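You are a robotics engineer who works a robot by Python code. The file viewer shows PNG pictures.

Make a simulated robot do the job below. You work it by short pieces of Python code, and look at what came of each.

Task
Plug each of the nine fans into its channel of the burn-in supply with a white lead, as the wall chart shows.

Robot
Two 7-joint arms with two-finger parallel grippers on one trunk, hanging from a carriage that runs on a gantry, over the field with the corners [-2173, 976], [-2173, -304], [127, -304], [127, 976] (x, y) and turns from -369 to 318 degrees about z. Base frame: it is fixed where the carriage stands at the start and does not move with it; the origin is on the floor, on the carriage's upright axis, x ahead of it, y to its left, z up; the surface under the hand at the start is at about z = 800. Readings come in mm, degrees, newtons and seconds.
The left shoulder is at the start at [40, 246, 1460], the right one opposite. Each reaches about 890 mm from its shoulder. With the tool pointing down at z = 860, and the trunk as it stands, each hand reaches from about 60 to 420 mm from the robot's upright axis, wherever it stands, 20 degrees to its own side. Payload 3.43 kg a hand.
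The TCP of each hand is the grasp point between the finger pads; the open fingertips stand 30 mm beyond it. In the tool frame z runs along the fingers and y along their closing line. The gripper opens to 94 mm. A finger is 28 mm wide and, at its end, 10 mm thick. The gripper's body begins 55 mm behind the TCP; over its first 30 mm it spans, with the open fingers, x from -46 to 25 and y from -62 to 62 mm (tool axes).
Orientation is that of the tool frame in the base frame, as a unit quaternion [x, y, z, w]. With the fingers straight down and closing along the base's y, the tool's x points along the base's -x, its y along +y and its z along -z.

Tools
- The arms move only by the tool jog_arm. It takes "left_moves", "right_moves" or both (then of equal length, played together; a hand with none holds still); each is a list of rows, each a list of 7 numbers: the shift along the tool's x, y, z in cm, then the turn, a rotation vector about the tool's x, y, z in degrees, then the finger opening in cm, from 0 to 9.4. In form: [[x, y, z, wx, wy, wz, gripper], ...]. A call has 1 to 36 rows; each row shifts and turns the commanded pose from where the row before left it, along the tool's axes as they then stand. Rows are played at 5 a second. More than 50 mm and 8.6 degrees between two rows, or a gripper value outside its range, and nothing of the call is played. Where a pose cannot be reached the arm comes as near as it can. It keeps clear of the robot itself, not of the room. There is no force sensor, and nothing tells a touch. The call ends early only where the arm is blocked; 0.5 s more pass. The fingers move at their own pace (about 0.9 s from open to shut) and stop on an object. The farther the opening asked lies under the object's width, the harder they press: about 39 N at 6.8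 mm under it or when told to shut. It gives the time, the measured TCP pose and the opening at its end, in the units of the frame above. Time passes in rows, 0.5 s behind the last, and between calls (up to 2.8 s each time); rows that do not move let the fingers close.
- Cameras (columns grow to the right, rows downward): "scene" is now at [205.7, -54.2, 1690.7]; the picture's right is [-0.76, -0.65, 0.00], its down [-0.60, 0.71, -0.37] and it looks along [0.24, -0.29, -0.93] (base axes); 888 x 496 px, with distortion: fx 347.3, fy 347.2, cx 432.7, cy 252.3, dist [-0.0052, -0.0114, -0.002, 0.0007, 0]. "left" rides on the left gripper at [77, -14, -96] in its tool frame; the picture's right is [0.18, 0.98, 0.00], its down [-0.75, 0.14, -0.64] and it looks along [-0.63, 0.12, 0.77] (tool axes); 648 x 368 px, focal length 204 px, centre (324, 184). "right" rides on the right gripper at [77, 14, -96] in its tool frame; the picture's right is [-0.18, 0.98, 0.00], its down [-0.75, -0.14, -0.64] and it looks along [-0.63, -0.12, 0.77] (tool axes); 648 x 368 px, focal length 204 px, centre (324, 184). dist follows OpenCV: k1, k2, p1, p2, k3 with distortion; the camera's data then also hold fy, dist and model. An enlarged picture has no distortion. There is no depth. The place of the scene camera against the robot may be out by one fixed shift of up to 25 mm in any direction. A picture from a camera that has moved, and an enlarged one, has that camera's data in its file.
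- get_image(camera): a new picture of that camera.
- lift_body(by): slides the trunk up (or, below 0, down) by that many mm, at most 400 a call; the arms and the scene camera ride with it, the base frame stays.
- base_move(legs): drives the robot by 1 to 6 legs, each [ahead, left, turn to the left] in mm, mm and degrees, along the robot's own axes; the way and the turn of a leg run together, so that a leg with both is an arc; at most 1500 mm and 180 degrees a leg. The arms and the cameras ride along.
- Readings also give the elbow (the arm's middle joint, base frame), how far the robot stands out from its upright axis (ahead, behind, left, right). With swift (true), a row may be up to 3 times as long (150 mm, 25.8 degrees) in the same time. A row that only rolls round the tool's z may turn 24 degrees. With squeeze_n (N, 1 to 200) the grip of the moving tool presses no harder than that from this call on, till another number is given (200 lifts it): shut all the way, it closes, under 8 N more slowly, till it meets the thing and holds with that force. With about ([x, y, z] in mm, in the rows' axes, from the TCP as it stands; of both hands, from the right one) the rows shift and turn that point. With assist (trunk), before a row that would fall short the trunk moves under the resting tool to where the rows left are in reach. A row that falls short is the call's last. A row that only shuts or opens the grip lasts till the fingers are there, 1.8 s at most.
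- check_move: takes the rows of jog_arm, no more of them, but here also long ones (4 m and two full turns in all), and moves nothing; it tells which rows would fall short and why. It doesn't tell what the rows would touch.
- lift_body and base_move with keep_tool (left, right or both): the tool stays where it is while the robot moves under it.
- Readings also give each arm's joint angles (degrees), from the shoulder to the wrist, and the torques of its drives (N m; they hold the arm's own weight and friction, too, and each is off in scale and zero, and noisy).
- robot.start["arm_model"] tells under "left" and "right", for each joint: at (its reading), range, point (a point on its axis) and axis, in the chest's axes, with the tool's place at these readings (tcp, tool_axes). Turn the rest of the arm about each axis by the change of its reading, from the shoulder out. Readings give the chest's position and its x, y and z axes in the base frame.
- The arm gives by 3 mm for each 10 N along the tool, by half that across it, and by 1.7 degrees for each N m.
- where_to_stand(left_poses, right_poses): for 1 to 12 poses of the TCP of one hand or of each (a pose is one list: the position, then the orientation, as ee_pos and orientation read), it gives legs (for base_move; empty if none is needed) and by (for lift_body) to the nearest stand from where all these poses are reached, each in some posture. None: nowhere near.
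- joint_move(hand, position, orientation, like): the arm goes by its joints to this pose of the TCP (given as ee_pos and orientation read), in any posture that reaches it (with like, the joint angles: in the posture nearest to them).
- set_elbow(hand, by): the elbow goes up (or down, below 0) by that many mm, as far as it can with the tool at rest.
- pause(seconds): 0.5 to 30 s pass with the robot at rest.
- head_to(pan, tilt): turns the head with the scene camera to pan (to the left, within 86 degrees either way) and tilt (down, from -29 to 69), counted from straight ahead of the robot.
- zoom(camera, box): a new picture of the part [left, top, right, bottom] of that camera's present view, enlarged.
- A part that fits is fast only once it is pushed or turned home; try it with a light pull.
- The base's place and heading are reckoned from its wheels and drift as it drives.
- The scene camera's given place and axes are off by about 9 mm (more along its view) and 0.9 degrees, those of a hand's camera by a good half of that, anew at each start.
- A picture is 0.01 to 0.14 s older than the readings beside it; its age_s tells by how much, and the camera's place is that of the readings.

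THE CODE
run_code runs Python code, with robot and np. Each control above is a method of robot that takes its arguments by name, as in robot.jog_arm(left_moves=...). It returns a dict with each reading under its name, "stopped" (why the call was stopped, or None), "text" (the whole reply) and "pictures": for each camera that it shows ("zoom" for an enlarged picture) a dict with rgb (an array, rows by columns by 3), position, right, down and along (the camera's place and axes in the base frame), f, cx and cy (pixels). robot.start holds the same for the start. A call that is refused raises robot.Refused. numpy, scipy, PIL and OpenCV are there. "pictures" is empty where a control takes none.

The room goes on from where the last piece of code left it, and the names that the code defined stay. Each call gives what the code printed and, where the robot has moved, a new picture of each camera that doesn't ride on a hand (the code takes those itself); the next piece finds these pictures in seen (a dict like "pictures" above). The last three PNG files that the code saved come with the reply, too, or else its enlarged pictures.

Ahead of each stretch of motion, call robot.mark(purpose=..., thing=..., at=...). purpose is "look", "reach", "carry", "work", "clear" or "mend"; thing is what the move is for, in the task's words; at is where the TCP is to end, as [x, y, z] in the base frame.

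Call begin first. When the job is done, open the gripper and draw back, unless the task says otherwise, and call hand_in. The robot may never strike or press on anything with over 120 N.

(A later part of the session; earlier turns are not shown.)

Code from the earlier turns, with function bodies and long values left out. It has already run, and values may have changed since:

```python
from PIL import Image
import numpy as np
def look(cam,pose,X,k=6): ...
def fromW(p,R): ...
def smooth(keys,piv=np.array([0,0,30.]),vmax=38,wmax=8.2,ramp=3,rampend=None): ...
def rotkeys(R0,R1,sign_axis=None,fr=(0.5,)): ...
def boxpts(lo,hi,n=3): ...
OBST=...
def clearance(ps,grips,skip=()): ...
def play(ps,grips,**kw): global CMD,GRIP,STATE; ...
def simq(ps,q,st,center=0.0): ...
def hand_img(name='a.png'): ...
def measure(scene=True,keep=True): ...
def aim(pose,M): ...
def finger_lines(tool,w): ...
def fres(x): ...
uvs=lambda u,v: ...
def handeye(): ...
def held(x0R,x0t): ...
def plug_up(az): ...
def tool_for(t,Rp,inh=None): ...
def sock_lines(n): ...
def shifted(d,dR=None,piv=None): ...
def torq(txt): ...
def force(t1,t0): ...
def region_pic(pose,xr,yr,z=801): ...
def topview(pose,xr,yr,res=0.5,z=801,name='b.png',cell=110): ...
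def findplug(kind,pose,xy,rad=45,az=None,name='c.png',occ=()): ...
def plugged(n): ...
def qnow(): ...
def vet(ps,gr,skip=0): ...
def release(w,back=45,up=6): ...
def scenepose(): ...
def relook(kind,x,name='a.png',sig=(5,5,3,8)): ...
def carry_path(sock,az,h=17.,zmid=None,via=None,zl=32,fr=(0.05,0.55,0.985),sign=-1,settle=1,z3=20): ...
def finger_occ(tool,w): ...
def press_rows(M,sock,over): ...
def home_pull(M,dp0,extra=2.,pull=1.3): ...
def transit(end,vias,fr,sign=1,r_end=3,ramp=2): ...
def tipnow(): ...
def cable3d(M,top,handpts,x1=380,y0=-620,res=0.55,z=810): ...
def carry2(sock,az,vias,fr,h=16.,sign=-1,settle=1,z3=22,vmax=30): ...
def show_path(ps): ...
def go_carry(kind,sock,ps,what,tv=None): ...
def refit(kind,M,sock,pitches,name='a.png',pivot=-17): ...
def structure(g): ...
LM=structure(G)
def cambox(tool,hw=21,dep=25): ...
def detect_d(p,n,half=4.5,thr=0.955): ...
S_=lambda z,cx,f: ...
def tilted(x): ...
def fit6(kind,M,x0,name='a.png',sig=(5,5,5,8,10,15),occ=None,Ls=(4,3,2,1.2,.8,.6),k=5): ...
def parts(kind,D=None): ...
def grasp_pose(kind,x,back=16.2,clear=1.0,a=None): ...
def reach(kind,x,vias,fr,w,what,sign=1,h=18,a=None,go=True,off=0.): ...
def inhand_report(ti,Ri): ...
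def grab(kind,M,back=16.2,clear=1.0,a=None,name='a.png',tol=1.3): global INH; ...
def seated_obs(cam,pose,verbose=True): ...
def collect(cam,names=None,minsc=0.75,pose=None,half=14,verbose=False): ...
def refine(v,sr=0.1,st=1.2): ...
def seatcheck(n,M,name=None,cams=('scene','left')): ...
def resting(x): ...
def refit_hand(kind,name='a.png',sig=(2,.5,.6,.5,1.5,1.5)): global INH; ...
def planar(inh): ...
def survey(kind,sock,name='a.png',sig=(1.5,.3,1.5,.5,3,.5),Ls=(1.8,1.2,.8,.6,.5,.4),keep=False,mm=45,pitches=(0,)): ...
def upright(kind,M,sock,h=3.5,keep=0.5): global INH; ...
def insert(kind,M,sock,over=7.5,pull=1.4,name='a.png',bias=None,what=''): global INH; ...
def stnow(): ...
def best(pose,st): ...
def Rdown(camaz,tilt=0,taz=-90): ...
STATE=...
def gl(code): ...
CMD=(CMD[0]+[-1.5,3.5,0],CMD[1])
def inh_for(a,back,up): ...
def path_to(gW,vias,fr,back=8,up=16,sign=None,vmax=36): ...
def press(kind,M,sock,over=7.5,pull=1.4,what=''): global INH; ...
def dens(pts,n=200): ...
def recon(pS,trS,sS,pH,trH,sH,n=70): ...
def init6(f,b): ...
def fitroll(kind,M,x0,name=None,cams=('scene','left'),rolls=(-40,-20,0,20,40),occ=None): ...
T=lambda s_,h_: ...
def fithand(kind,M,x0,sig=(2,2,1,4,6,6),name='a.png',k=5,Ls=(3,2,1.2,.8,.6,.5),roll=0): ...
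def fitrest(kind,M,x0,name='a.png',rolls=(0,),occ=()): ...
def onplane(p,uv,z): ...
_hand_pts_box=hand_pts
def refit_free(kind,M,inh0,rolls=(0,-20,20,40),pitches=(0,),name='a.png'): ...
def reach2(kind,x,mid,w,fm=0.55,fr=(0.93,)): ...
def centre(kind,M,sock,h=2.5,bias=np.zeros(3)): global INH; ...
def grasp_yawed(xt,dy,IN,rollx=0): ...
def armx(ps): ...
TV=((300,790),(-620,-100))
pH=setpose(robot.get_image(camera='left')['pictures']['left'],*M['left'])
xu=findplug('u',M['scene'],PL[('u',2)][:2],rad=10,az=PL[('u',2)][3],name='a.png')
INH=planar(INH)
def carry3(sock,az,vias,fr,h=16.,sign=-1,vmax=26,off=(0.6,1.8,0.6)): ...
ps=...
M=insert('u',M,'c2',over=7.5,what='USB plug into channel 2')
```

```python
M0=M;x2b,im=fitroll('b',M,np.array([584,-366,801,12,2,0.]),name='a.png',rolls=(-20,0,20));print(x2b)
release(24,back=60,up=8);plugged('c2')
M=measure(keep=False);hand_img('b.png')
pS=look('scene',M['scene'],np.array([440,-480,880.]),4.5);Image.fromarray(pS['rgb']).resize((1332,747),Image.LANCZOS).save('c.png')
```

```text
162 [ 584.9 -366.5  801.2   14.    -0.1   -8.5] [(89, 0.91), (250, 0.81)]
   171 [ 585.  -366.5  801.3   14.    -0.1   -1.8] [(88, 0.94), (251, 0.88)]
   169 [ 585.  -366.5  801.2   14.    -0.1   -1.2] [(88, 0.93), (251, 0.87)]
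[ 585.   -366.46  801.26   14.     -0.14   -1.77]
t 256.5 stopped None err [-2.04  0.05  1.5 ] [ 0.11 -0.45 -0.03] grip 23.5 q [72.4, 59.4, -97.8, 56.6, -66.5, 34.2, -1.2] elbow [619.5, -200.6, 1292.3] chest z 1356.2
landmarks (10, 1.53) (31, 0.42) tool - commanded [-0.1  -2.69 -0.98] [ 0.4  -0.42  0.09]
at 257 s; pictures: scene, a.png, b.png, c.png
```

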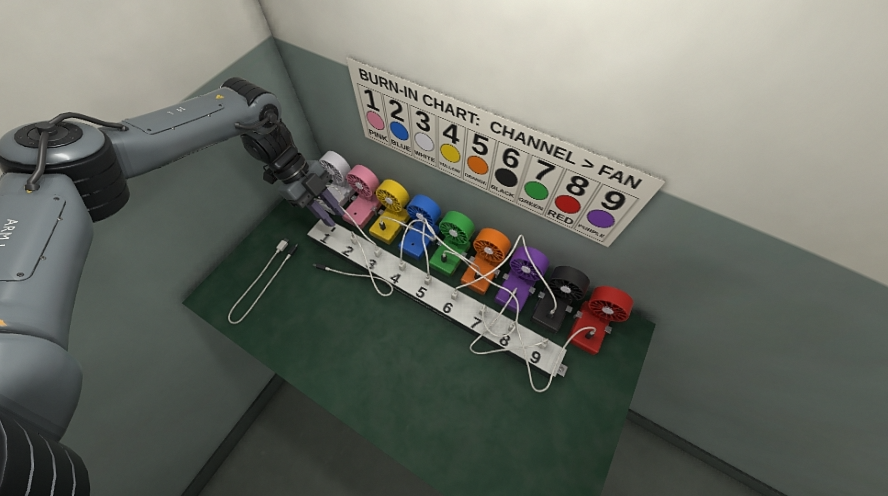

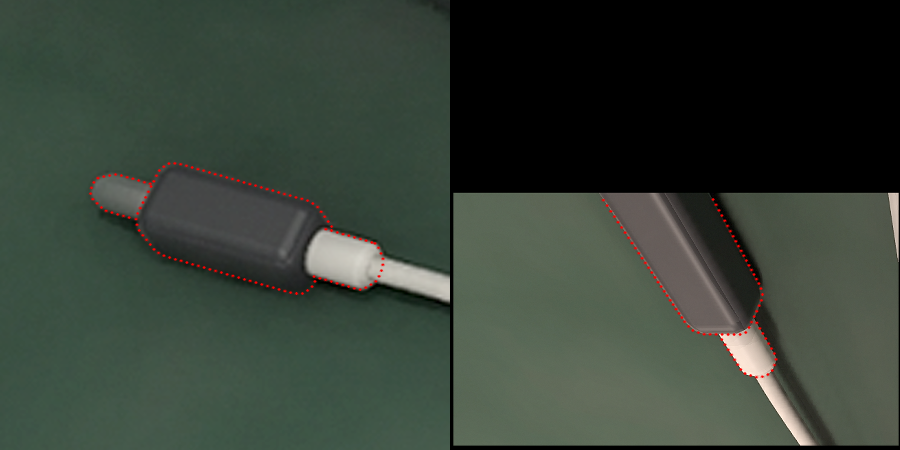

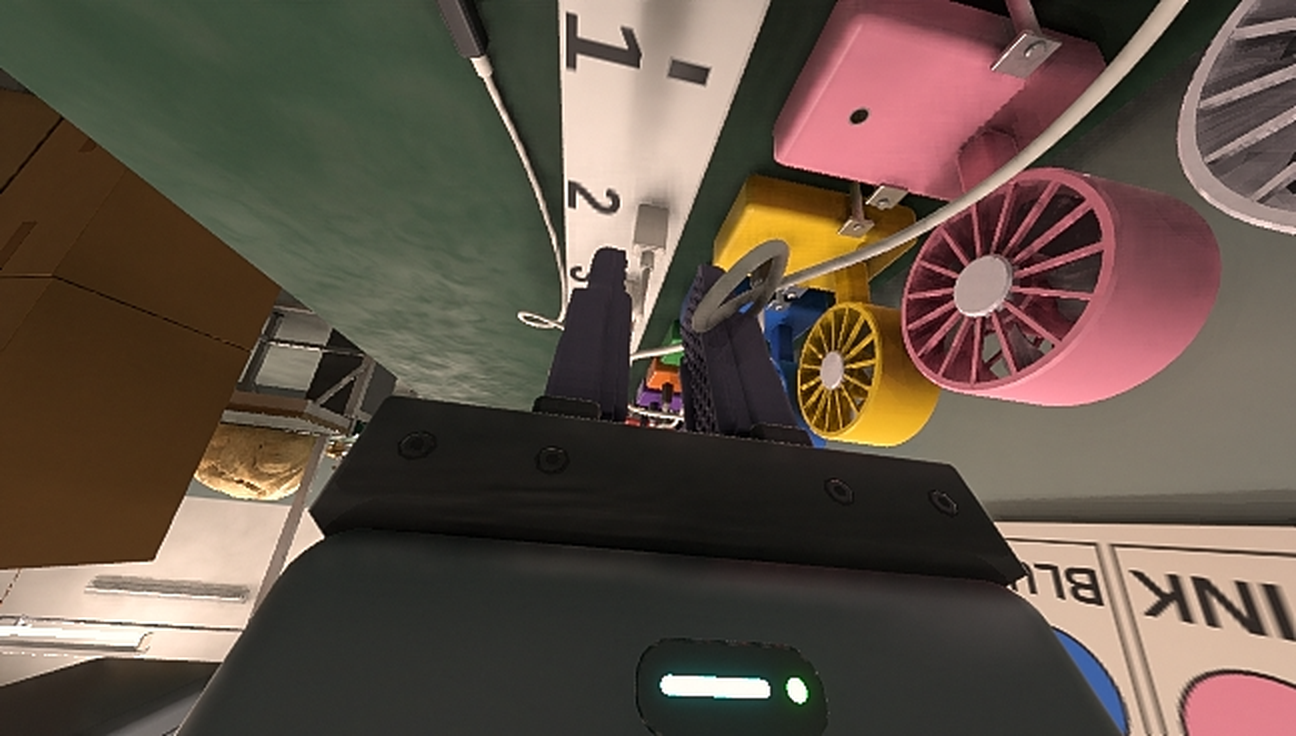

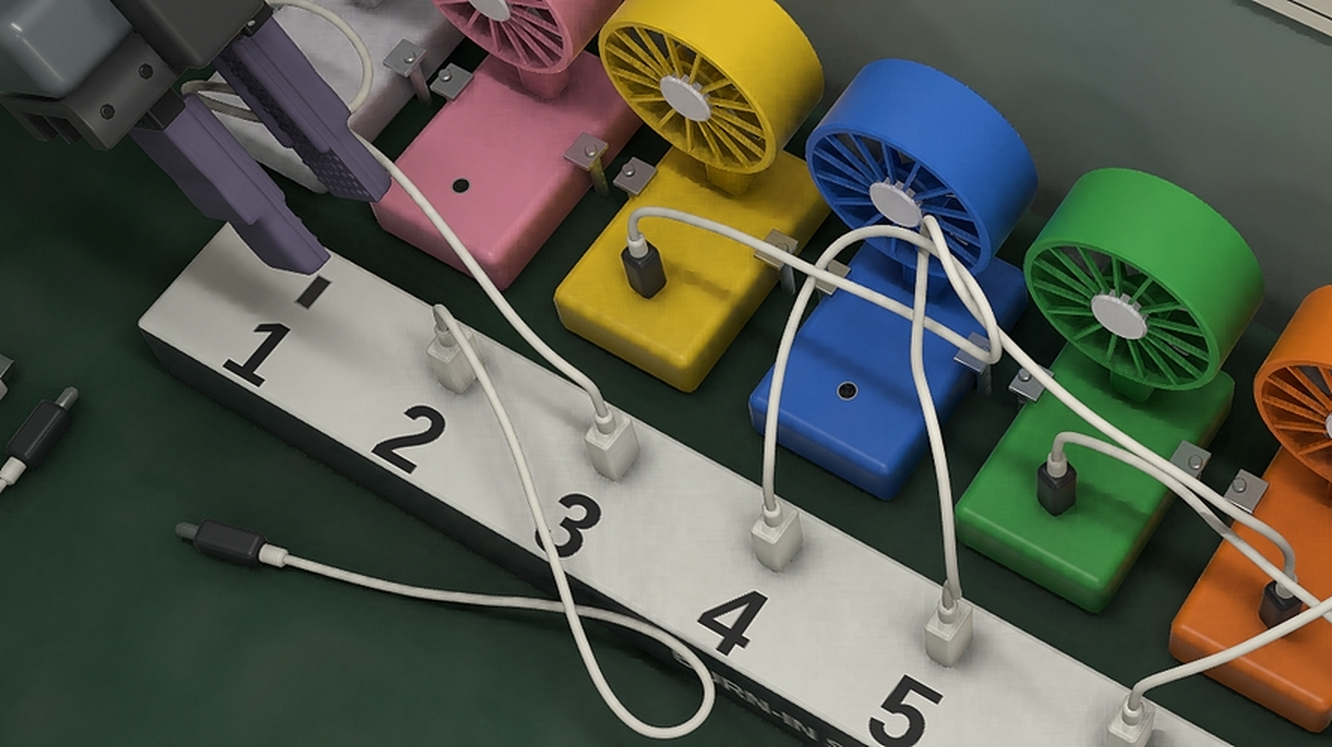

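```python
Ka,ea=recon(pS,[(637,215),(680,218),(740,238),(810,270),(880,300),(940,332)],1.5,pH,[(296,150),(288,172),(265,190),(225,200),(170,211),(120,219),(60,227),(0,228)],2,n=16)
Kb,eb=recon(pS,[(772,420),(785,340),(808,280),(840,245),(875,232)],1.5,pH,[(-60,170),(0,195),(45,213),(68,238),(45,270),(0,290)],2,n=12)
print(np.c_[Ka,ea].round().astype(int).tolist());print(np.c_[Kb,eb].round().astype(int).tolist())
xt=x2b.copy();xt[2]=800.8;xt[4]=0;xt[5]=0;q0=np.array(STATE['left_joint angles'])
for a,dy in((36,-4),(40,-4),(44,-4)):
    IN=inh_for(a,27.5*np.sin(np.radians(a))+2.8,-4.7);gW=grasp_yawed(xt,dy,IN);p,R=gW
    ps=path_to(gW,[[572,-412,912],lambda B:B+[0,5,40]],(0.3,0.9),back=4,up=16);p2=ps+smooth([ps[-1],fromW(*gW)],vmax=12,ramp=1,rampend=2)
    print(a,dy,end=' ');vet(p2,20);print('  ',simq(p2,q0,stnow(),0.1).round()[-1],[(n_,(R.T@(LM[n_]+o_-p)).round().tolist()) for n_ in('c3','c2') for o_ in([0,0,35],[5,8,26])])
    for az in(-85,-95,-105): print('  ',az,clearance([fromW(*tool_for(LM['f4'],plug_up(az),IN))],[13]))
```

```text
[[482, -523, 890, 0], [475, -527, 890, 0], [467, -529, 892, 0], [457, -529, 896, 0], [447, -528, 901, 0], [437, -526, 906, 0], [427, -524, 910, 0], [417, -523, 915, 0], [408, -521, 918, 0], [400, -521, 920, 0], [392, -521, 921, 0], [385, -522, 919, 2], [379, -524, 917, 5], [372, -526, 914, 8], [365, -527, 912, 12], [358, -528, 909, 12]]
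[[393, -476, 897, 12], [395, -482, 900, 12], [397, -488, 903, 10], [399, -493, 906, 3], [401, -499, 909, 0], [404, -507, 910, 0], [406, -514, 910, 0], [406, -521, 911, 0], [405, -528, 914, 0], [402, -533, 918, 0], [398, -538, 922, 0], [392, -542, 924, 0]]
36 -4 16 rows; every row is in reach {'finger': (1.3, 'table', 15), 'body': (-15.2, 'supply', 15), 'cam': (73.2, 'plug_c2', 15)}
   [  69.   22. -134.   64.  -84.  -22.   70.    7.] [('c3', [-27.0, 67.0, -115.0]), ('c3', [-31.0, 60.0, -104.0]), ('c2', [13.0, 79.0, -59.0]), ('c2', [10.0, 72.0, -49.0])]
   -85 {'finger': (3.1, 'base4', 0), 'body': (6.1, 'plug_c4', 0), 'cam': (36.0, 'plug_c4', 0)}
   -95 {'finger': (3.1, 'plug_c4', 0), 'body': (6.1, 'plug_c4', 0), 'cam': (39.4, 'plug_c4', 0)}
   -105 {'finger': (3.1, 'base4', 0), 'body': (6.1, 'plug_c3', 0), 'cam': (31.4, 'plug_c3', 0)}
40 -4 16 rows; every row is in reach {'finger': (1.3, 'table', 15), 'body': (-9.2, 'supply', 15), 'cam': (74.7, 'wallX', 0)}
   [  69.   27. -128.   67.  -84.  -26.   68.    3.] [('c3', [-36.0, 67.0, -112.0]), ('c3', [-39.0, 60.0, -102.0]), ('c2', [8.0, 79.0, -59.0]), ('c2', [5.0, 72.0, -49.0])]
   -85 {'finger': (1.8, 'plug_c4', 0), 'body': (1.8, 'plug_c4', 0), 'cam': (33.7, 'supply', 0)}
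   -95 {'finger': (-0.7, 'plug_c4', 0), 'body': (1.8, 'plug_c4', 0), 'cam': (35.3, 'supply', 0)}
   -105 {'finger': (3.1, 'base4', 0), 'body': (1.8, 'plug_c3', 0), 'cam': (31.4, 'supply', 0)}
44 -4 15 rows; every row is in reach {'finger': (1.3, 'table', 14), 'body': (-3.2, 'supply', 14), 'cam': (74.9, 'wallX', 0)}
   [  69.   32. -123.   71.  -83.  -29.   65.    0.] [('c3', [-45.0, 67.0, -109.0]), ('c3', [-47.0, 60.0, -98.0]), ('c2', [3.0, 79.0, -60.0]), ('c2', [1.0, 72.0, -49.0])]
   -85 {'finger': (-0.6, 'plug_c4', 0), 'body': (-1.3, 'plug_c4', 0), 'cam': (28.3, 'supply', 0)}
   -95 {'finger': (-3.3, 'plug_c4', 0), 'body': (-2.7, 'plug_c3', 0), 'cam': (30.3, 'supply', 0)}
   -105 {'finger': (3.2, 'base4', 0), 'body': (-2.7, 'plug_c3', 0), 'cam': (25.4, 'supply', 0)}
at 257 s; pictures: scene
```

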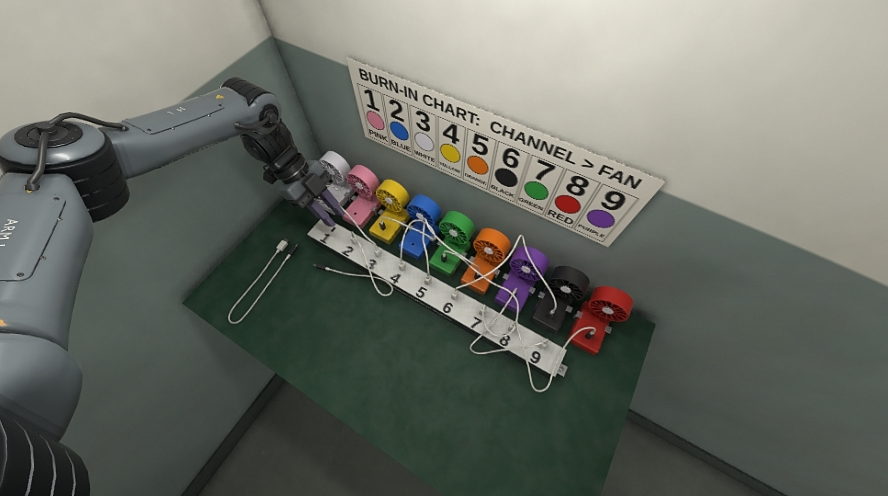

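```python
def boxpts(lo,hi,n=9):
    g=np.array(np.meshgrid(*[np.linspace(l,h,max(2,int((h-l)/4)+1)) for l,h in zip(lo,hi)])).reshape(3,-1).T
    return g[((g==lo)|(g==hi)).any(1)]
REAL=np.vstack([boxpts([-25,-57,-112],[25,57,-55]),boxpts([-47,-22,-100],[-25,22,-55]),
   np.array([[r_*np.cos(t_),r_*np.sin(t_),z_] for t_ in np.linspace(0,6.283,48) for z_,r_ in[(-112,44),(-124,44),(-135,50),(-150,58),(-170,58),(-200,58),(-240,58)]])])
def hand_pts(g):
    h=dict(_hand_pts_box(g));h['body']=REAL;return h
for n_ in('c2','c3','c4','c5'):
    C=LM[n_];OBST['plug_'+n_]=(list(C-[6,8.5,0]),list(C+[6,8.5,35]))
for a,dy,ro in((38,-4,-4),(40,-4,0),(40,-4,-4),(42,-4,0)):
    IN=inh_for(a,27.5*np.sin(np.radians(a))+2.8,-4.5);gW=grasp_yawed(xt,dy,IN,ro)
    print(a,dy,ro,clearance([fromW(*gW)],[19]))
    for az in(-95,-105): print('    ',az,clearance([fromW(*tool_for(LM['f4'],plug_up(az),IN))],[13]))
```

```text
38 -4 -4 {'finger': (0.2, 'table', 0), 'body': (5.7, 'supply', 0), 'cam': (86.6, 'supply', 0)}
     -95 {'finger': (3.1, 'base4', 0), 'body': (14.0, 'plug_c4', 0), 'cam': (38.3, 'supply', 0)}
     -105 {'finger': (3.1, 'base4', 0), 'body': (14.0, 'plug_c3', 0), 'cam': (34.5, 'supply', 0)}
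40 -4 0 {'finger': (1.5, 'table', 0), 'body': (3.9, 'supply', 0), 'cam': (82.5, 'plug_c2', 0)}
     -95 {'finger': (3.1, 'base4', 0), 'body': (11.8, 'plug_c4', 0), 'cam': (35.4, 'supply', 0)}
     -105 {'finger': (3.1, 'base4', 0), 'body': (11.8, 'plug_c3', 0), 'cam': (31.4, 'supply', 0)}
40 -4 -4 {'finger': (0.2, 'table', 0), 'body': (6.7, 'supply', 0), 'cam': (89.4, 'plug_c2', 0)}
     -95 {'finger': (3.1, 'base4', 0), 'body': (11.8, 'plug_c4', 0), 'cam': (35.4, 'supply', 0)}
     -105 {'finger': (3.1, 'base4', 0), 'body': (11.8, 'plug_c3', 0), 'cam': (31.4, 'supply', 0)}
42 -4 0 {'finger': (1.5, 'table', 0), 'body': (4.7, 'supply', 0), 'cam': (83.8, 'plug_c2', 0)}
     -95 {'finger': (3.1, 'base4', 0), 'body': (9.6, 'plug_c3', 0), 'cam': (32.5, 'supply', 0)}
     -105 {'finger': (3.1, 'base4', 0), 'body': (9.6, 'plug_c3', 0), 'cam': (28.4, 'supply', 0)}
at 257 s; pictures: none, as the robot has not moved
```

```python
IN2=inh_for(41,20.9,-4.5);gW=grasp_yawed(xt,-7,IN2,-2);print(clearance([fromW(*gW)],[19.5]))
ps=path_to(gW,[[570,-410,912],lambda B:B+[0,5,40]],(0.25,0.9),back=4,up=16);ps=[(p+np.array([2,2,0])*min(1,i/8),R) for i,(p,R) in enumerate(ps)]
if vet(ps,20):
    robot.mark(purpose='reach',thing='the barrel plug of the lead in channel 2',at=fromW(*gW)[0].tolist());play(ps,20)
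    M=measure(keep=False);x6,im=fitroll('b',M,xt,name='a.png',rolls=(-30,0,30),cams=('left',));print(x6-xt);hand_img('b.png')
```

```text
{'finger': (0.8, 'table', 0), 'body': (9.6, 'supply', 0), 'cam': (88.1, 'plug_c2', 0)}
13 rows; every row is in reach {'finger': (14.5, 'supply', 12), 'body': (17.2, 'supply', 11), 'cam': (75.0, 'wallX', 0)}
t 259.5 stopped None err [-2.02  0.36  2.18] [ 0.11 -0.25 -0.06] grip 20.0 q [73.9, 29.7, -132.2, 77.3, -83.9, -27.4, 72.5] elbow [492.1, -301.2, 1250.3] chest z 1355.8
landmarks (6, 0.47) (18, 0.29) tool - commanded [-2.63 -2.84  0.15] [ 0.12 -0.17 -0.02]
   68 [ 586.7 -367.   798.4   14.1   -0.3  -29.9] [(135, 0.68)]
   85 [ 585.4 -366.9  800.5   14.1   -0.3    4.5] [(138, 0.85)]
   85 [ 585.5 -366.9  800.4   14.1   -0.3    4.8] [(137, 0.85)]
[ 0.44 -0.45 -0.27  0.05 -0.26  4.51]
at 259 s; pictures: scene, a.png, b.png
```

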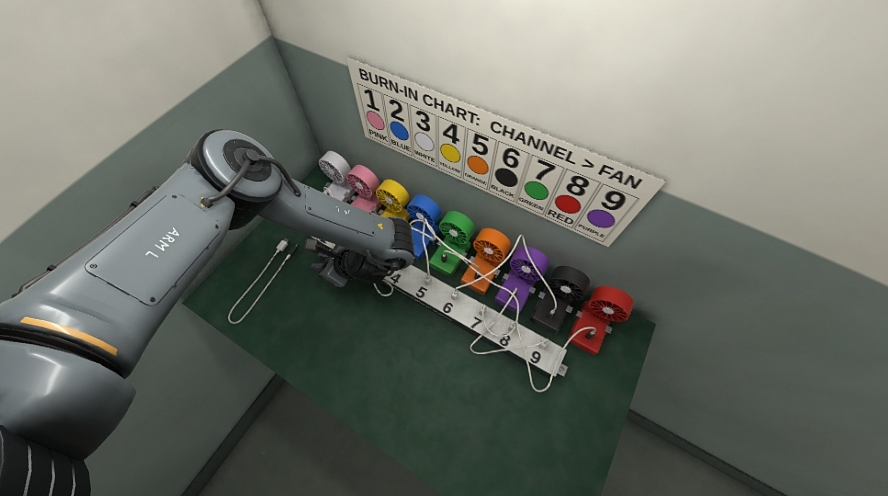

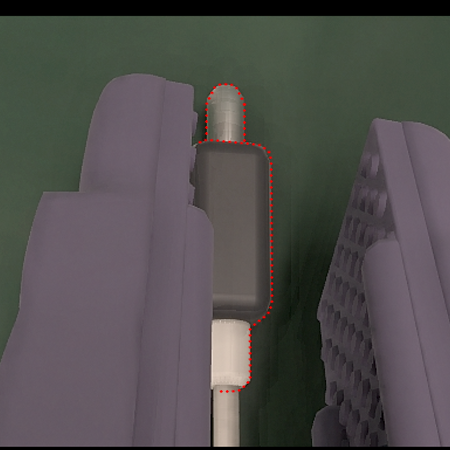

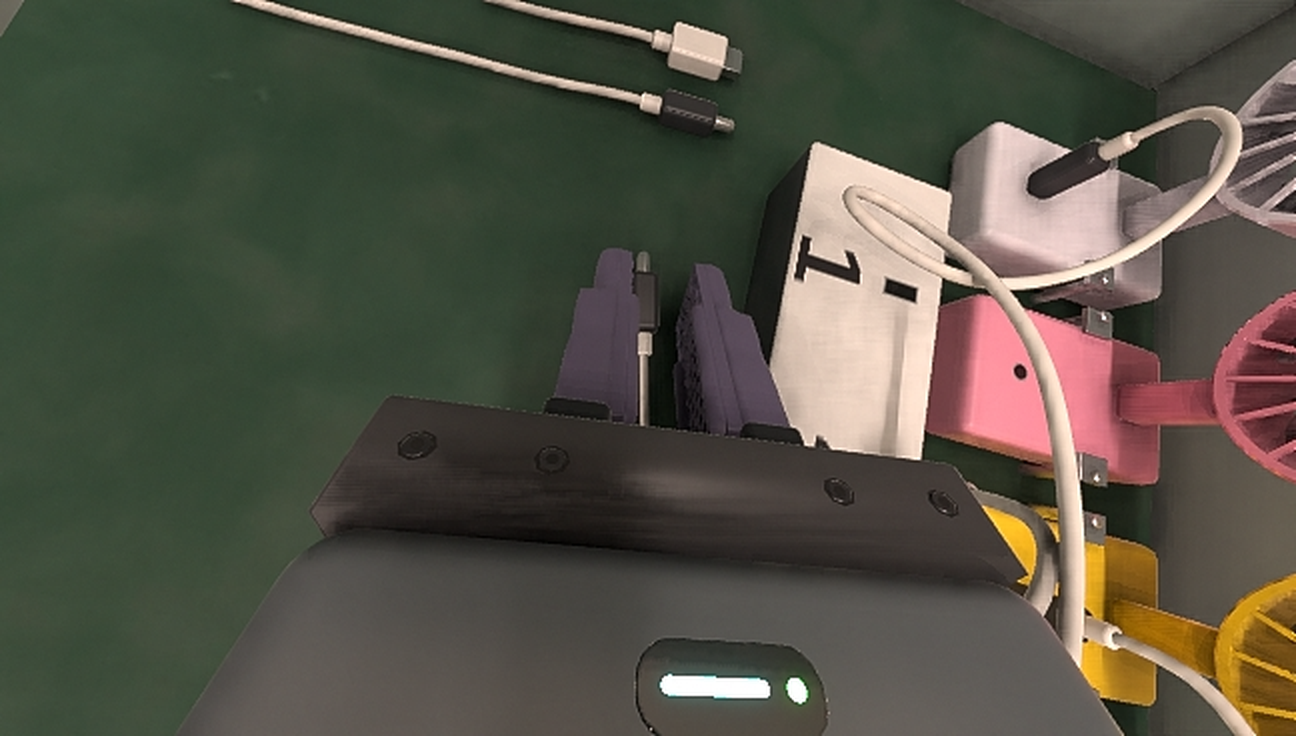

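```python
xt=x6.copy();xt[2]=800.7;xt[4]=0;xt[5]=0
gW=grasp_yawed(xt,-6,inh_for(41,20.7,-4.6),-1.5);tg=aim(gW,M);ps=smooth([CMD,tg],vmax=9,ramp=1,rampend=2)
print(clearance([fromW(*gW)],[19.5]))
if vet(ps,20):
    play(ps,20);M=measure(scene=False,keep=False);x7,inh=fithand('b',M,xt,sig=(3,3,.5,4,2,15))
    seatcheck('f1',M,'c.png',cams=('left',))
```

```text
{'finger': (0.8, 'table', 0), 'body': (8.1, 'supply', 0), 'cam': (86.2, 'plug_c2', 0)}
3 rows; every row is in reach {'finger': (0.6, 'table', 2), 'body': (9.2, 'supply', 2), 'cam': (88.6, 'plug_c2', 2)}
t 260.4 stopped None err [-2.26  0.21  0.75] [ 0.32 -0.23 -0.23] grip 19.8 q [71.4, 28.5, -132.2, 72.5, -81.6, -26.6, 70.0] elbow [485.4, -299.9, 1236.9] chest z 1355.9
landmarks (6, 0.54) None tool - commanded [-2.52 -2.88  0.45] [ 0.3  -0.19 -0.22]
fit [ 585.43 -366.97  800.64   14.11   -0.08    3.48] [0.21 0.07 0.41 0.26 1.05 1.38] [(169, 0.8)] moved [-0.01 -0.06 -0.06  0.05 -0.08  3.48]
finger corner in plug axes (along, across, up) [-20.56  -0.04  -4.2 ] pitch 41.2
seat f1 [-0.02 -0.07 -0.21  0.46 -0.11  0.29] sd z 0.15 [(289, 0.73)]
at 260 s; pictures: scene, a.png, c.png
```

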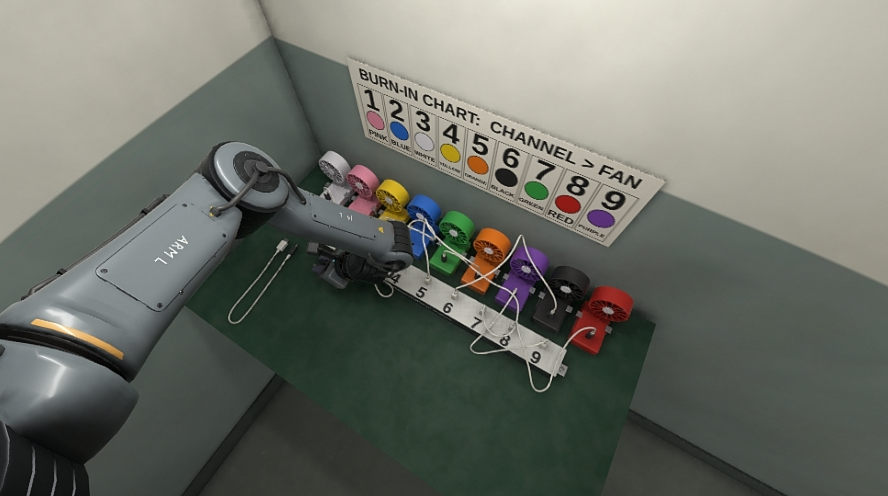

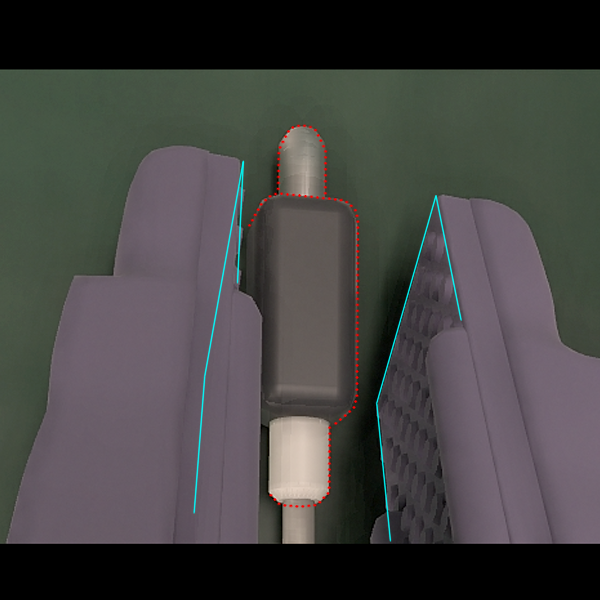

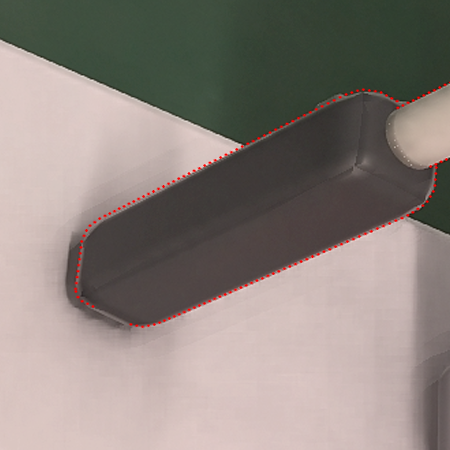

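```python
play([CMD],[0])
INH=planar(inh_for(41,20.6,-4.3));refit_hand('b');INH=planar(INH)
ps=carry3('f4',-102,[lambda A,B:A+[-6,2,36],[545,-378,895],[478,-412,922],[428,-452,890],[415,-494,856]],(0.1,0.42,0.75,0.97,0.995),h=15,sign=0,vmax=28,off=(1.8,1.2,0.3))
show_path(ps);ok=vet(ps,0,skip=3);Q=simq(ps,np.array(STATE['left_joint angles']),stnow(),0.1);print(Q.round()[::3])
```

```text
t 261.2 stopped None err [-1.46  0.01  2.25] [ 0.59 -0.42 -0.24] grip 11.0 q [71.3, 28.4, -132.2, 72.4, -81.7, -26.4, 69.9] elbow [482.8, -296.5, 1236.6] chest z 1355.8
landmarks (6, 0.49) None tool - commanded [-2.64 -1.98  0.19] [ 0.57 -0.33 -0.2 ]
in hand [ 0.84 -0.13  0.24  0.05 -1.25  0.82] [(86, 0.84)] [ 3.99  0.13 43.2 ]
finger corner in plug axes (along, across, up) [-21.53   0.43  -4.07] pitch 42.3
[[589, -364, 815], [584, -363, 839], [578, -365, 855], [569, -368, 870], [559, -372, 883], [548, -377, 893], [535, -382, 902], [520, -389, 910], [504, -397, 917], [487, -406, 921], [471, -417, 921], [451, -429, 911], [434, -444, 897], [424, -462, 882], [418, -482, 864], [412, -505, 850], [409, -522, 842], [408, -530, 839], [408, -530, 839]]
19 rows; every row is in reach {'finger': (3.5, 'plug_c4', 12), 'body': (24.9, 'plug_c3', 15), 'cam': (42.1, 'supply', 14)}
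[[  72.   33. -127.   77.  -83.  -30.   71.    0.]
 [  81.   52. -118.   98.  -79.  -30.   79.    0.]
 [  77.   68. -104.  110.  -71.  -29.   83.    0.]
 [  64.   77.  -89.  118.  -53.  -30.   88.    0.]
 [  45.   76.  -83.  117.  -18.  -33.   86.    0.]
 [  37.   64.  -76.  102.  -10.  -30.   81.    0.]
 [  34.   60.  -70.   97.  -12.  -29.   78.    0.]]
at 261 s; pictures: scene, a.png
```

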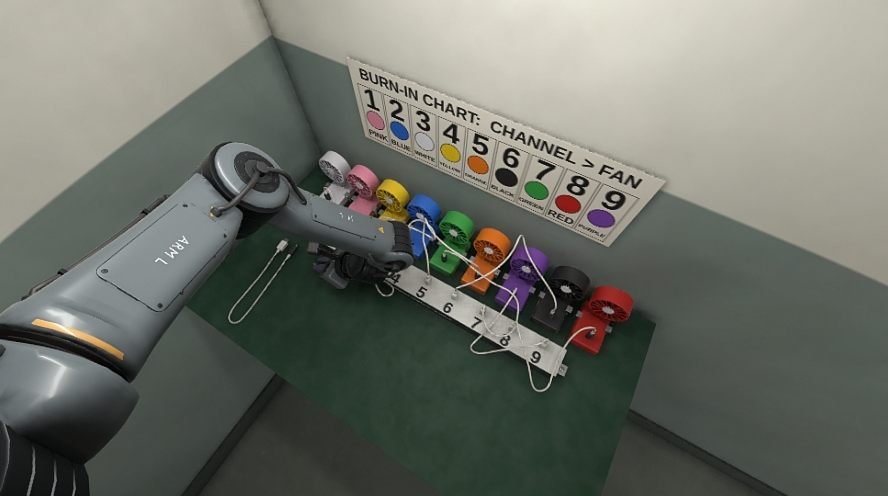

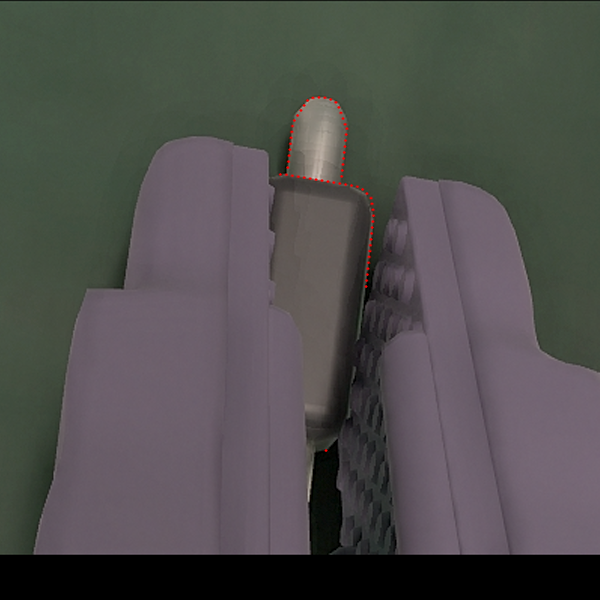

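```python
import inspect
M=measure(keep=False)
topview(M['scene'],*TV,0.55,name='c.png',z=810);hand_img('b.png')
```

```text
landmarks (6, 0.49) (16, 0.25) tool - commanded [-2.64 -1.98  0.19] [ 0.57 -0.33 -0.2 ]
at 261 s; pictures: c.png, b.png
```

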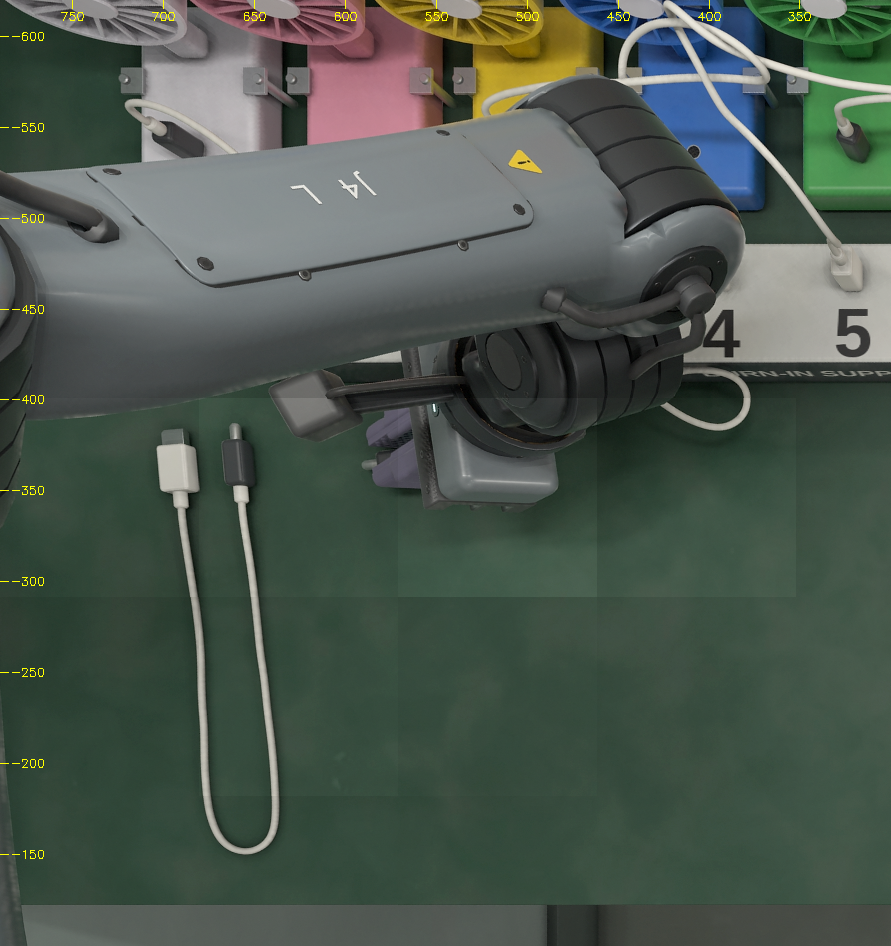

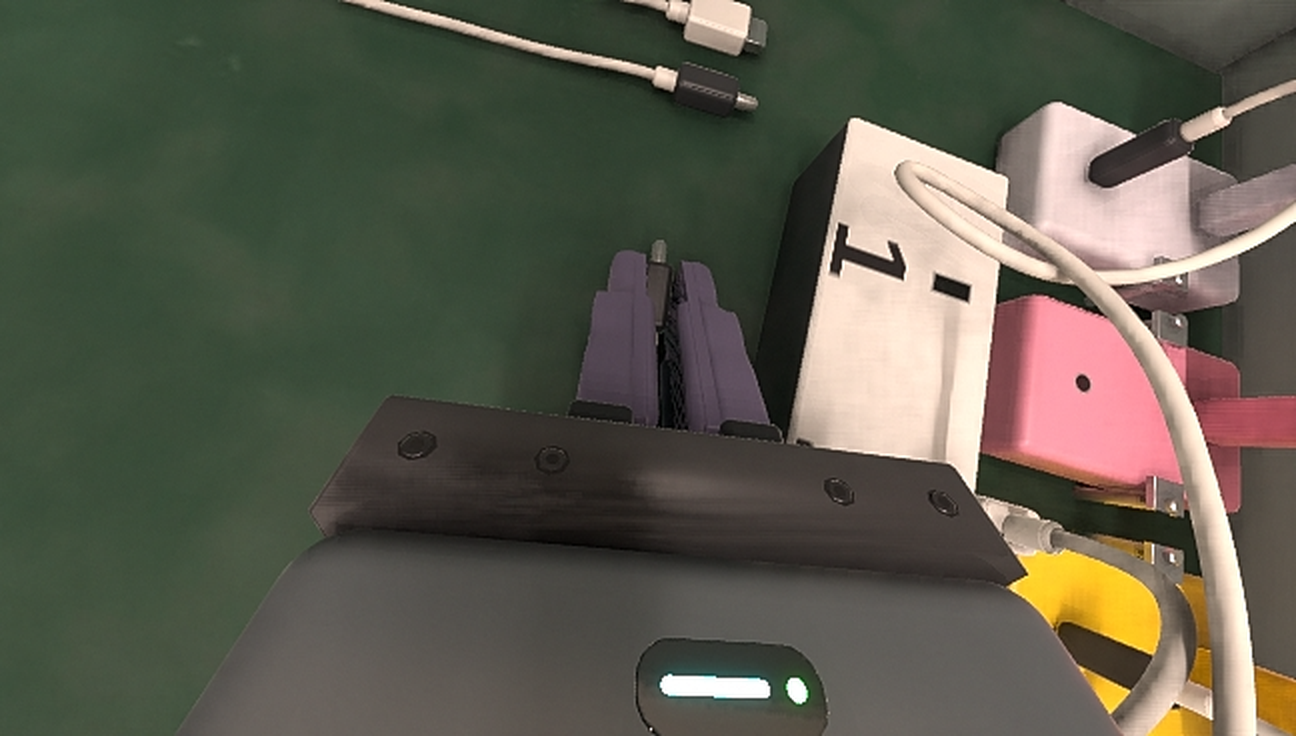

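```python
print({k:(np.round(v[0]).tolist(),np.round(v[1]).tolist()) for k,v in OBST.items()})
for az,vias in [(-102,[lambda A,B:A+[-6,2,36],[545,-378,895],[478,-412,922],[428,-452,890],[415,-494,856]]),
                (-102,[lambda A,B:A+[-6,2,36],[545,-378,895],[480,-412,922],[433,-452,894],[418,-494,858]]),
                (-105,[lambda A,B:A+[-6,2,36],[545,-378,895],[480,-412,922],[431,-452,893],[416,-494,857]])]:
    p_=carry3('f4',az,vias,(0.1,0.42,0.75,0.97,0.995),h=15,sign=0,vmax=28,off=(1.8,1.2,0.3))
    print(az,len(p_),clearance(p_,[11]*len(p_)));show_path(p_)
```

```text
{'table': ([-180, -660, 700], [810.0, -100.0, 795.0]), 'supply': ([-13, -475, 700], [643, -414, 835]), 'wallY': ([-2000, -900, 0], [2000, -645, 3000]), 'wallX': ([800, -900, 0], [1000, 2000, 3000]), 'base1': ([642.0, -625.0, 700.0], [708.0, -505.0, 821.0]), 'head1': ([638.0, -610.0, 821.0], [712.0, -569.0, 931.0]), 'base2': ([552.0, -625.0, 700.0], [618.0, -505.0, 821.0]), 'head2': ([548.0, -610.0, 821.0], [622.0, -569.0, 931.0]), 'base3': ([462.0, -625.0, 700.0], [528.0, -505.0, 821.0]), 'head3': ([458.0, -610.0, 821.0], [532.0, -569.0, 931.0]), 'base4': ([372.0, -625.0, 700.0], [438.0, -505.0, 821.0]), 'head4': ([368.0, -610.0, 821.0], [442.0, -569.0, 931.0]), 'base5': ([282.0, -625.0, 700.0], [348.0, -505.0, 821.0]), 'head5': ([278.0, -610.0, 821.0], [352.0, -569.0, 931.0]), 'base6': ([192.0, -625.0, 700.0], [258.0, -505.0, 821.0]), 'head6': ([188.0, -610.0, 821.0], [262.0, -569.0, 931.0]), 'base7': ([102.0, -625.0, 700.0], [168.0, -505.0, 821.0]), 'head7': ([98.0, -610.0, 821.0], [172.0, -569.0, 931.0]), 'base8': ([12.0, -625.0, 700.0], [78.0, -505.0, 821.0]), 'head8': ([8.0, -610.0, 821.0], [82.0, -569.0, 931.0]), 'base9': ([-78.0, -625.0, 700.0], [-12.0, -505.0, 821.0]), 'head9': ([-82.0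, -610.0, 821.0], [-8.0, -569.0, 931.0]), 'plug_c9': ([26.0, -468.0, 835.0], [44.0, -450.0, 880.0]), 'plug_f7': ([126.0, -541.0, 821.0], [144.0, -523.0, 866.0]), 'plug_c7': ([166.0, -468.0, 835.0], [184.0, -450.0, 880.0]), 'plug_c8': ([96.0, -468.0, 835.0], [114.0, -450.0, 880.0]), 'plug_f9': ([-54.0, -541.0, 821.0], [-36.0, -523.0, 866.0]), 'plug_f5': ([306.0, -541.0, 821.0], [324.0, -523.0, 866.0]), 'plug_c6': ([236.0, -468.0, 835.0], [254.0, -450.0, 880.0]), 'plug_f8': ([36.0, -541.0, 821.0], [54.0, -523.0, 866.0]), 'plug_c5': ([309.0, -468.0, 835.0], [321.0, -450.0, 870.0]), 'plug_c4': ([379.0, -468.0, 835.0], [391.0, -450.0, 870.0]), 'plug_f6': ([216.0, -541.0, 821.0], [234.0, -523.0, 866.0]), 'plug_f3': ([486.0, -541.0, 821.0], [504.0, -523.0, 866.0]), 'plug_c3': ([449.0, -468.0, 835.0], [461.0, -450.0, 870.0]), 'plug_f1': ([666.0, -541.0, 821.0], [684.0, -523.0, 866.0]), 'plug_c2': ([519.0, -468.0, 835.0], [531.0, -450.0, 870.0])}
-102 19 {'finger': (4.5, 'plug_c4', 15), 'body': (14.8, 'supply', 0), 'cam': (42.1, 'supply', 17)}
[[589, -364, 815], [584, -363, 839], [578, -365, 855], [569, -368, 870], [559, -372, 883], [548, -377, 893], [535, -382, 902], [520, -389, 910], [504, -397, 917], [487, -406, 921], [471, -417, 921], [451, -429, 911], [434, -444, 897], [424, -462, 882], [418, -482, 864], [412, -505, 850], [409, -522, 842], [408, -530, 839], [408, -530, 839]]
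-102 19 {'finger': (6.5, 'plug_c4', 15), 'body': (14.9, 'supply', 0), 'cam': (42.1, 'supply', 17)}
[[589, -364, 815], [584, -363, 839], [578, -365, 855], [569, -368, 870], [558, -372, 883], [547, -377, 893], [535, -383, 902], [520, -390, 910], [504, -398, 917], [488, -407, 921], [472, -417, 921], [453, -431, 912], [438, -445, 899], [428, -464, 884], [421, -484, 866], [414, -506, 851], [410, -522, 842], [408, -530, 839], [408, -530, 839]]
-105 19 {'finger': (6.8, 'plug_c4', 15), 'body': (14.9, 'supply', 0), 'cam': (40.4, 'supply', 17)}
[[589, -364, 815], [584, -363, 839], [578, -365, 855], [569, -368, 870], [559, -372, 883], [547, -377, 893], [535, -382, 902], [520, -389, 910], [504, -398, 917], [488, -407, 921], [471, -417, 921], [452, -431, 912], [436, -446, 898], [425, -464, 883], [419, -483, 865], [413, -506, 850], [409, -522, 842], [408, -530, 839], [408, -530, 839]]
at 261 s; pictures: none, as the robot has not moved
```

```python
ps=carry3('f4',-104,[lambda A,B:A+[-6,2,36],[545,-378,895],[480,-412,922],[433,-452,894],[418,-494,858]],(0.1,0.42,0.75,0.97,0.995),h=15,sign=0,vmax=28,off=(1.8,1.2,0.3))
if vet(ps,11):
    M=go_carry('b','f4',ps,'the barrel plug of channel 2 to the blue fan')
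```

```text
19 rows; every row is in reach {'finger': (6.8, 'plug_c4', 15), 'body': (14.9, 'supply', 0), 'cam': (41.0, 'supply', 17)}
t 265.2 stopped None err [-2.58  0.64  0.2 ] [ 0.24  0.   -0.12] grip 11.0 q [68.0, 58.6, -117.0, 96.4, -1.1, -24.9, 94.0] elbow [617.0, -191.3, 1269.8] chest z 1357.7
landmarks (4, 0.89) (21, 0.41) tool - commanded [-2.49  0.54 -1.76] [ 0.33  0.12 -0.25]
fit [-0.08 -0.23 -0.    0.04 -0.65  0.12] [0.23 0.11 0.45 0.49 0.8  0.35] [(82, 0.74), (22, 0.64)]
tip - socket [-0.66  2.16  3.91] face - socket [-0.65  2.   13.46] axis [ -0.08   0.99 -57.29] width dir [-55.53  14.14   0.32]
at 265 s; pictures: scene, a.png, b.png, c.png
```

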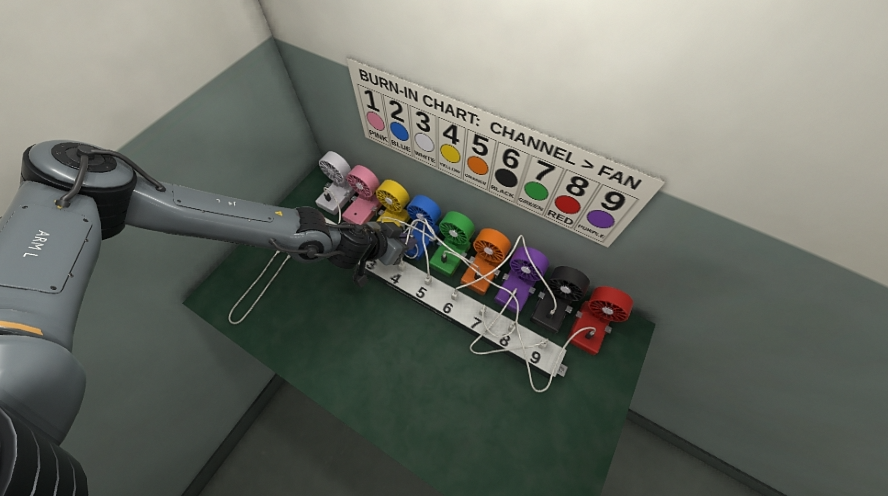

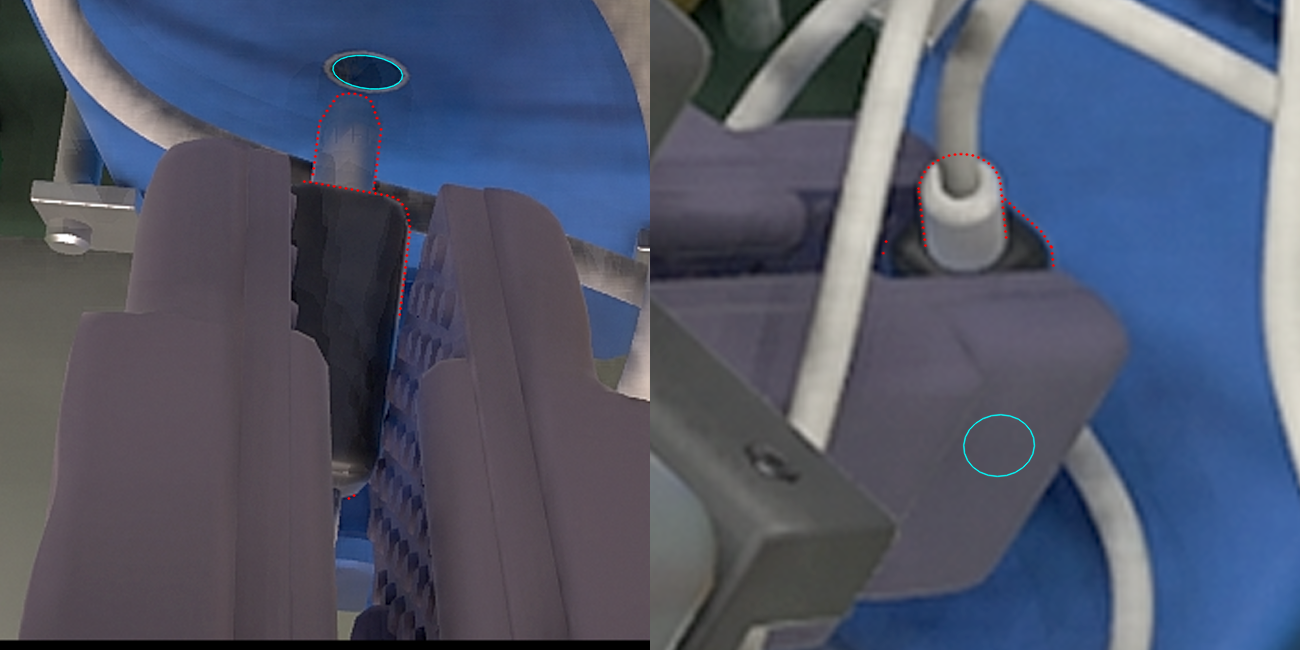

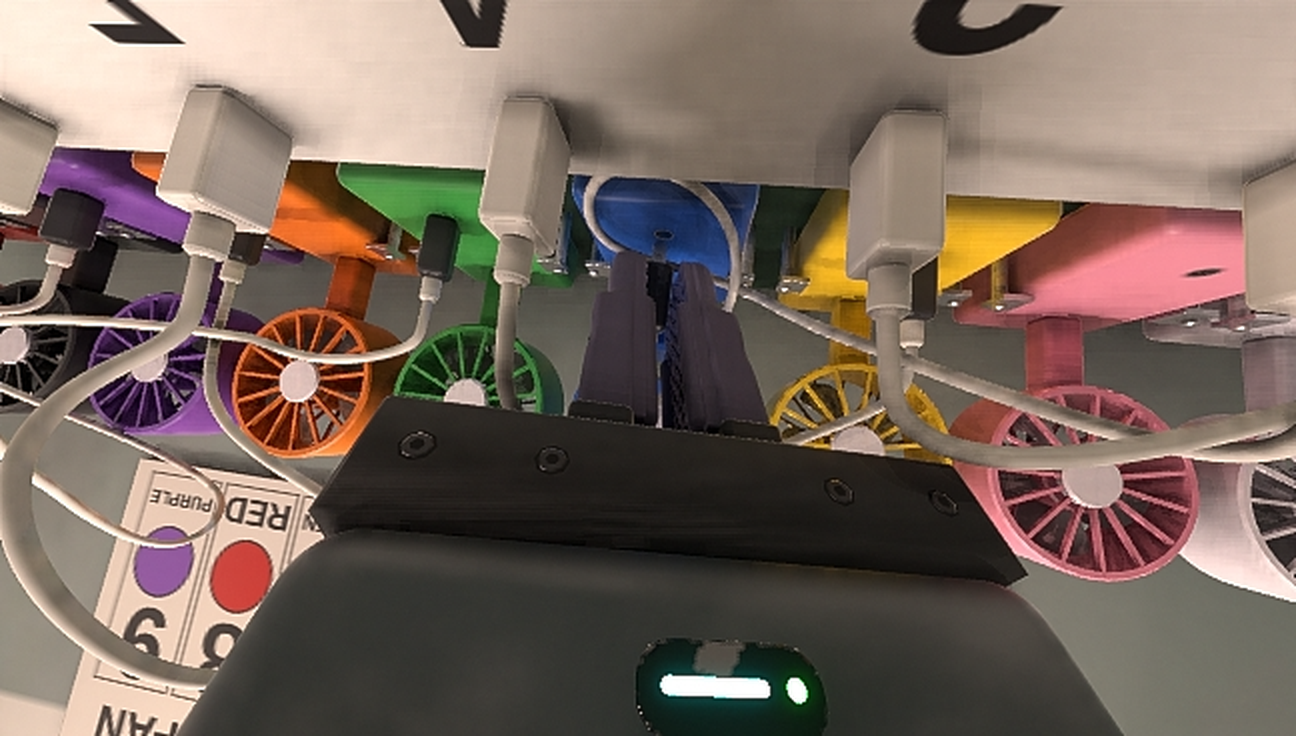

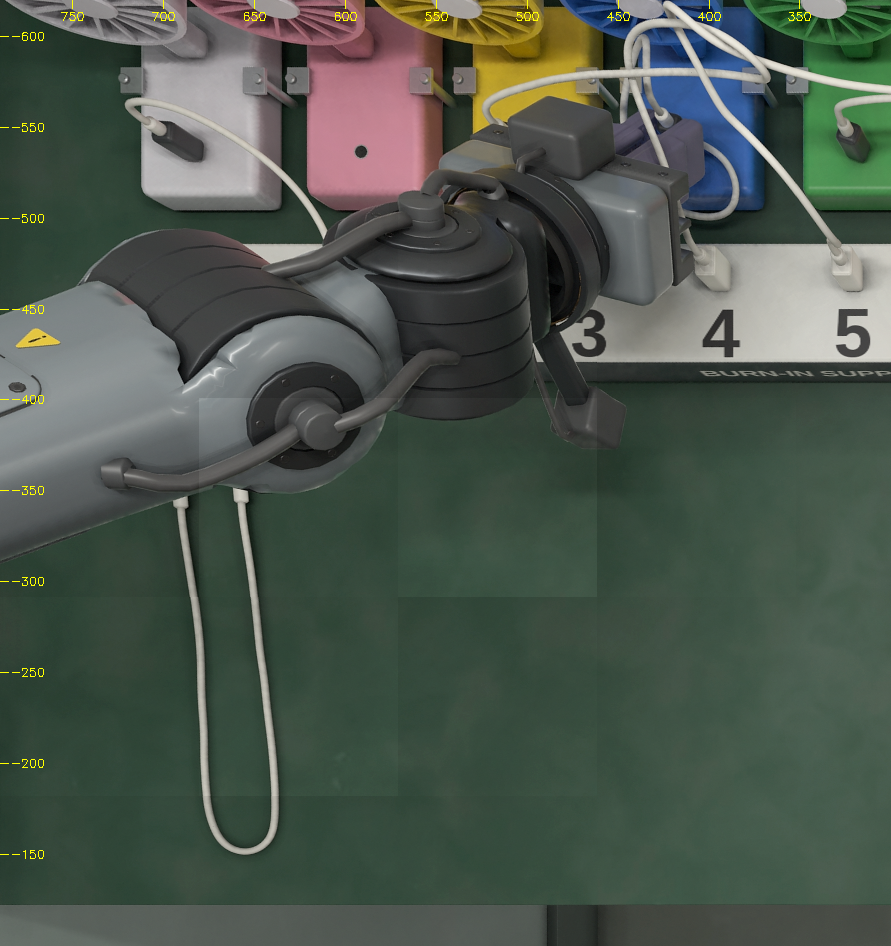

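```python
pH=look('left',M['left'],LM['f4']+[0,0,8],3);pS=look('scene',M['scene'],LM['f4']+[0,0,8],6)
print(pH['rgb'].shape,pS['rgb'].shape)
Image.fromarray(pH['rgb']).resize((pH['rgb'].shape[1]*2,pH['rgb'].shape[0]*2),Image.LANCZOS).save('a.png')
Image.fromarray(pS['rgb']).save('b.png')
```

```text
(368, 648, 3) (498, 888, 3)
at 265 s; pictures: a.png, b.png
```

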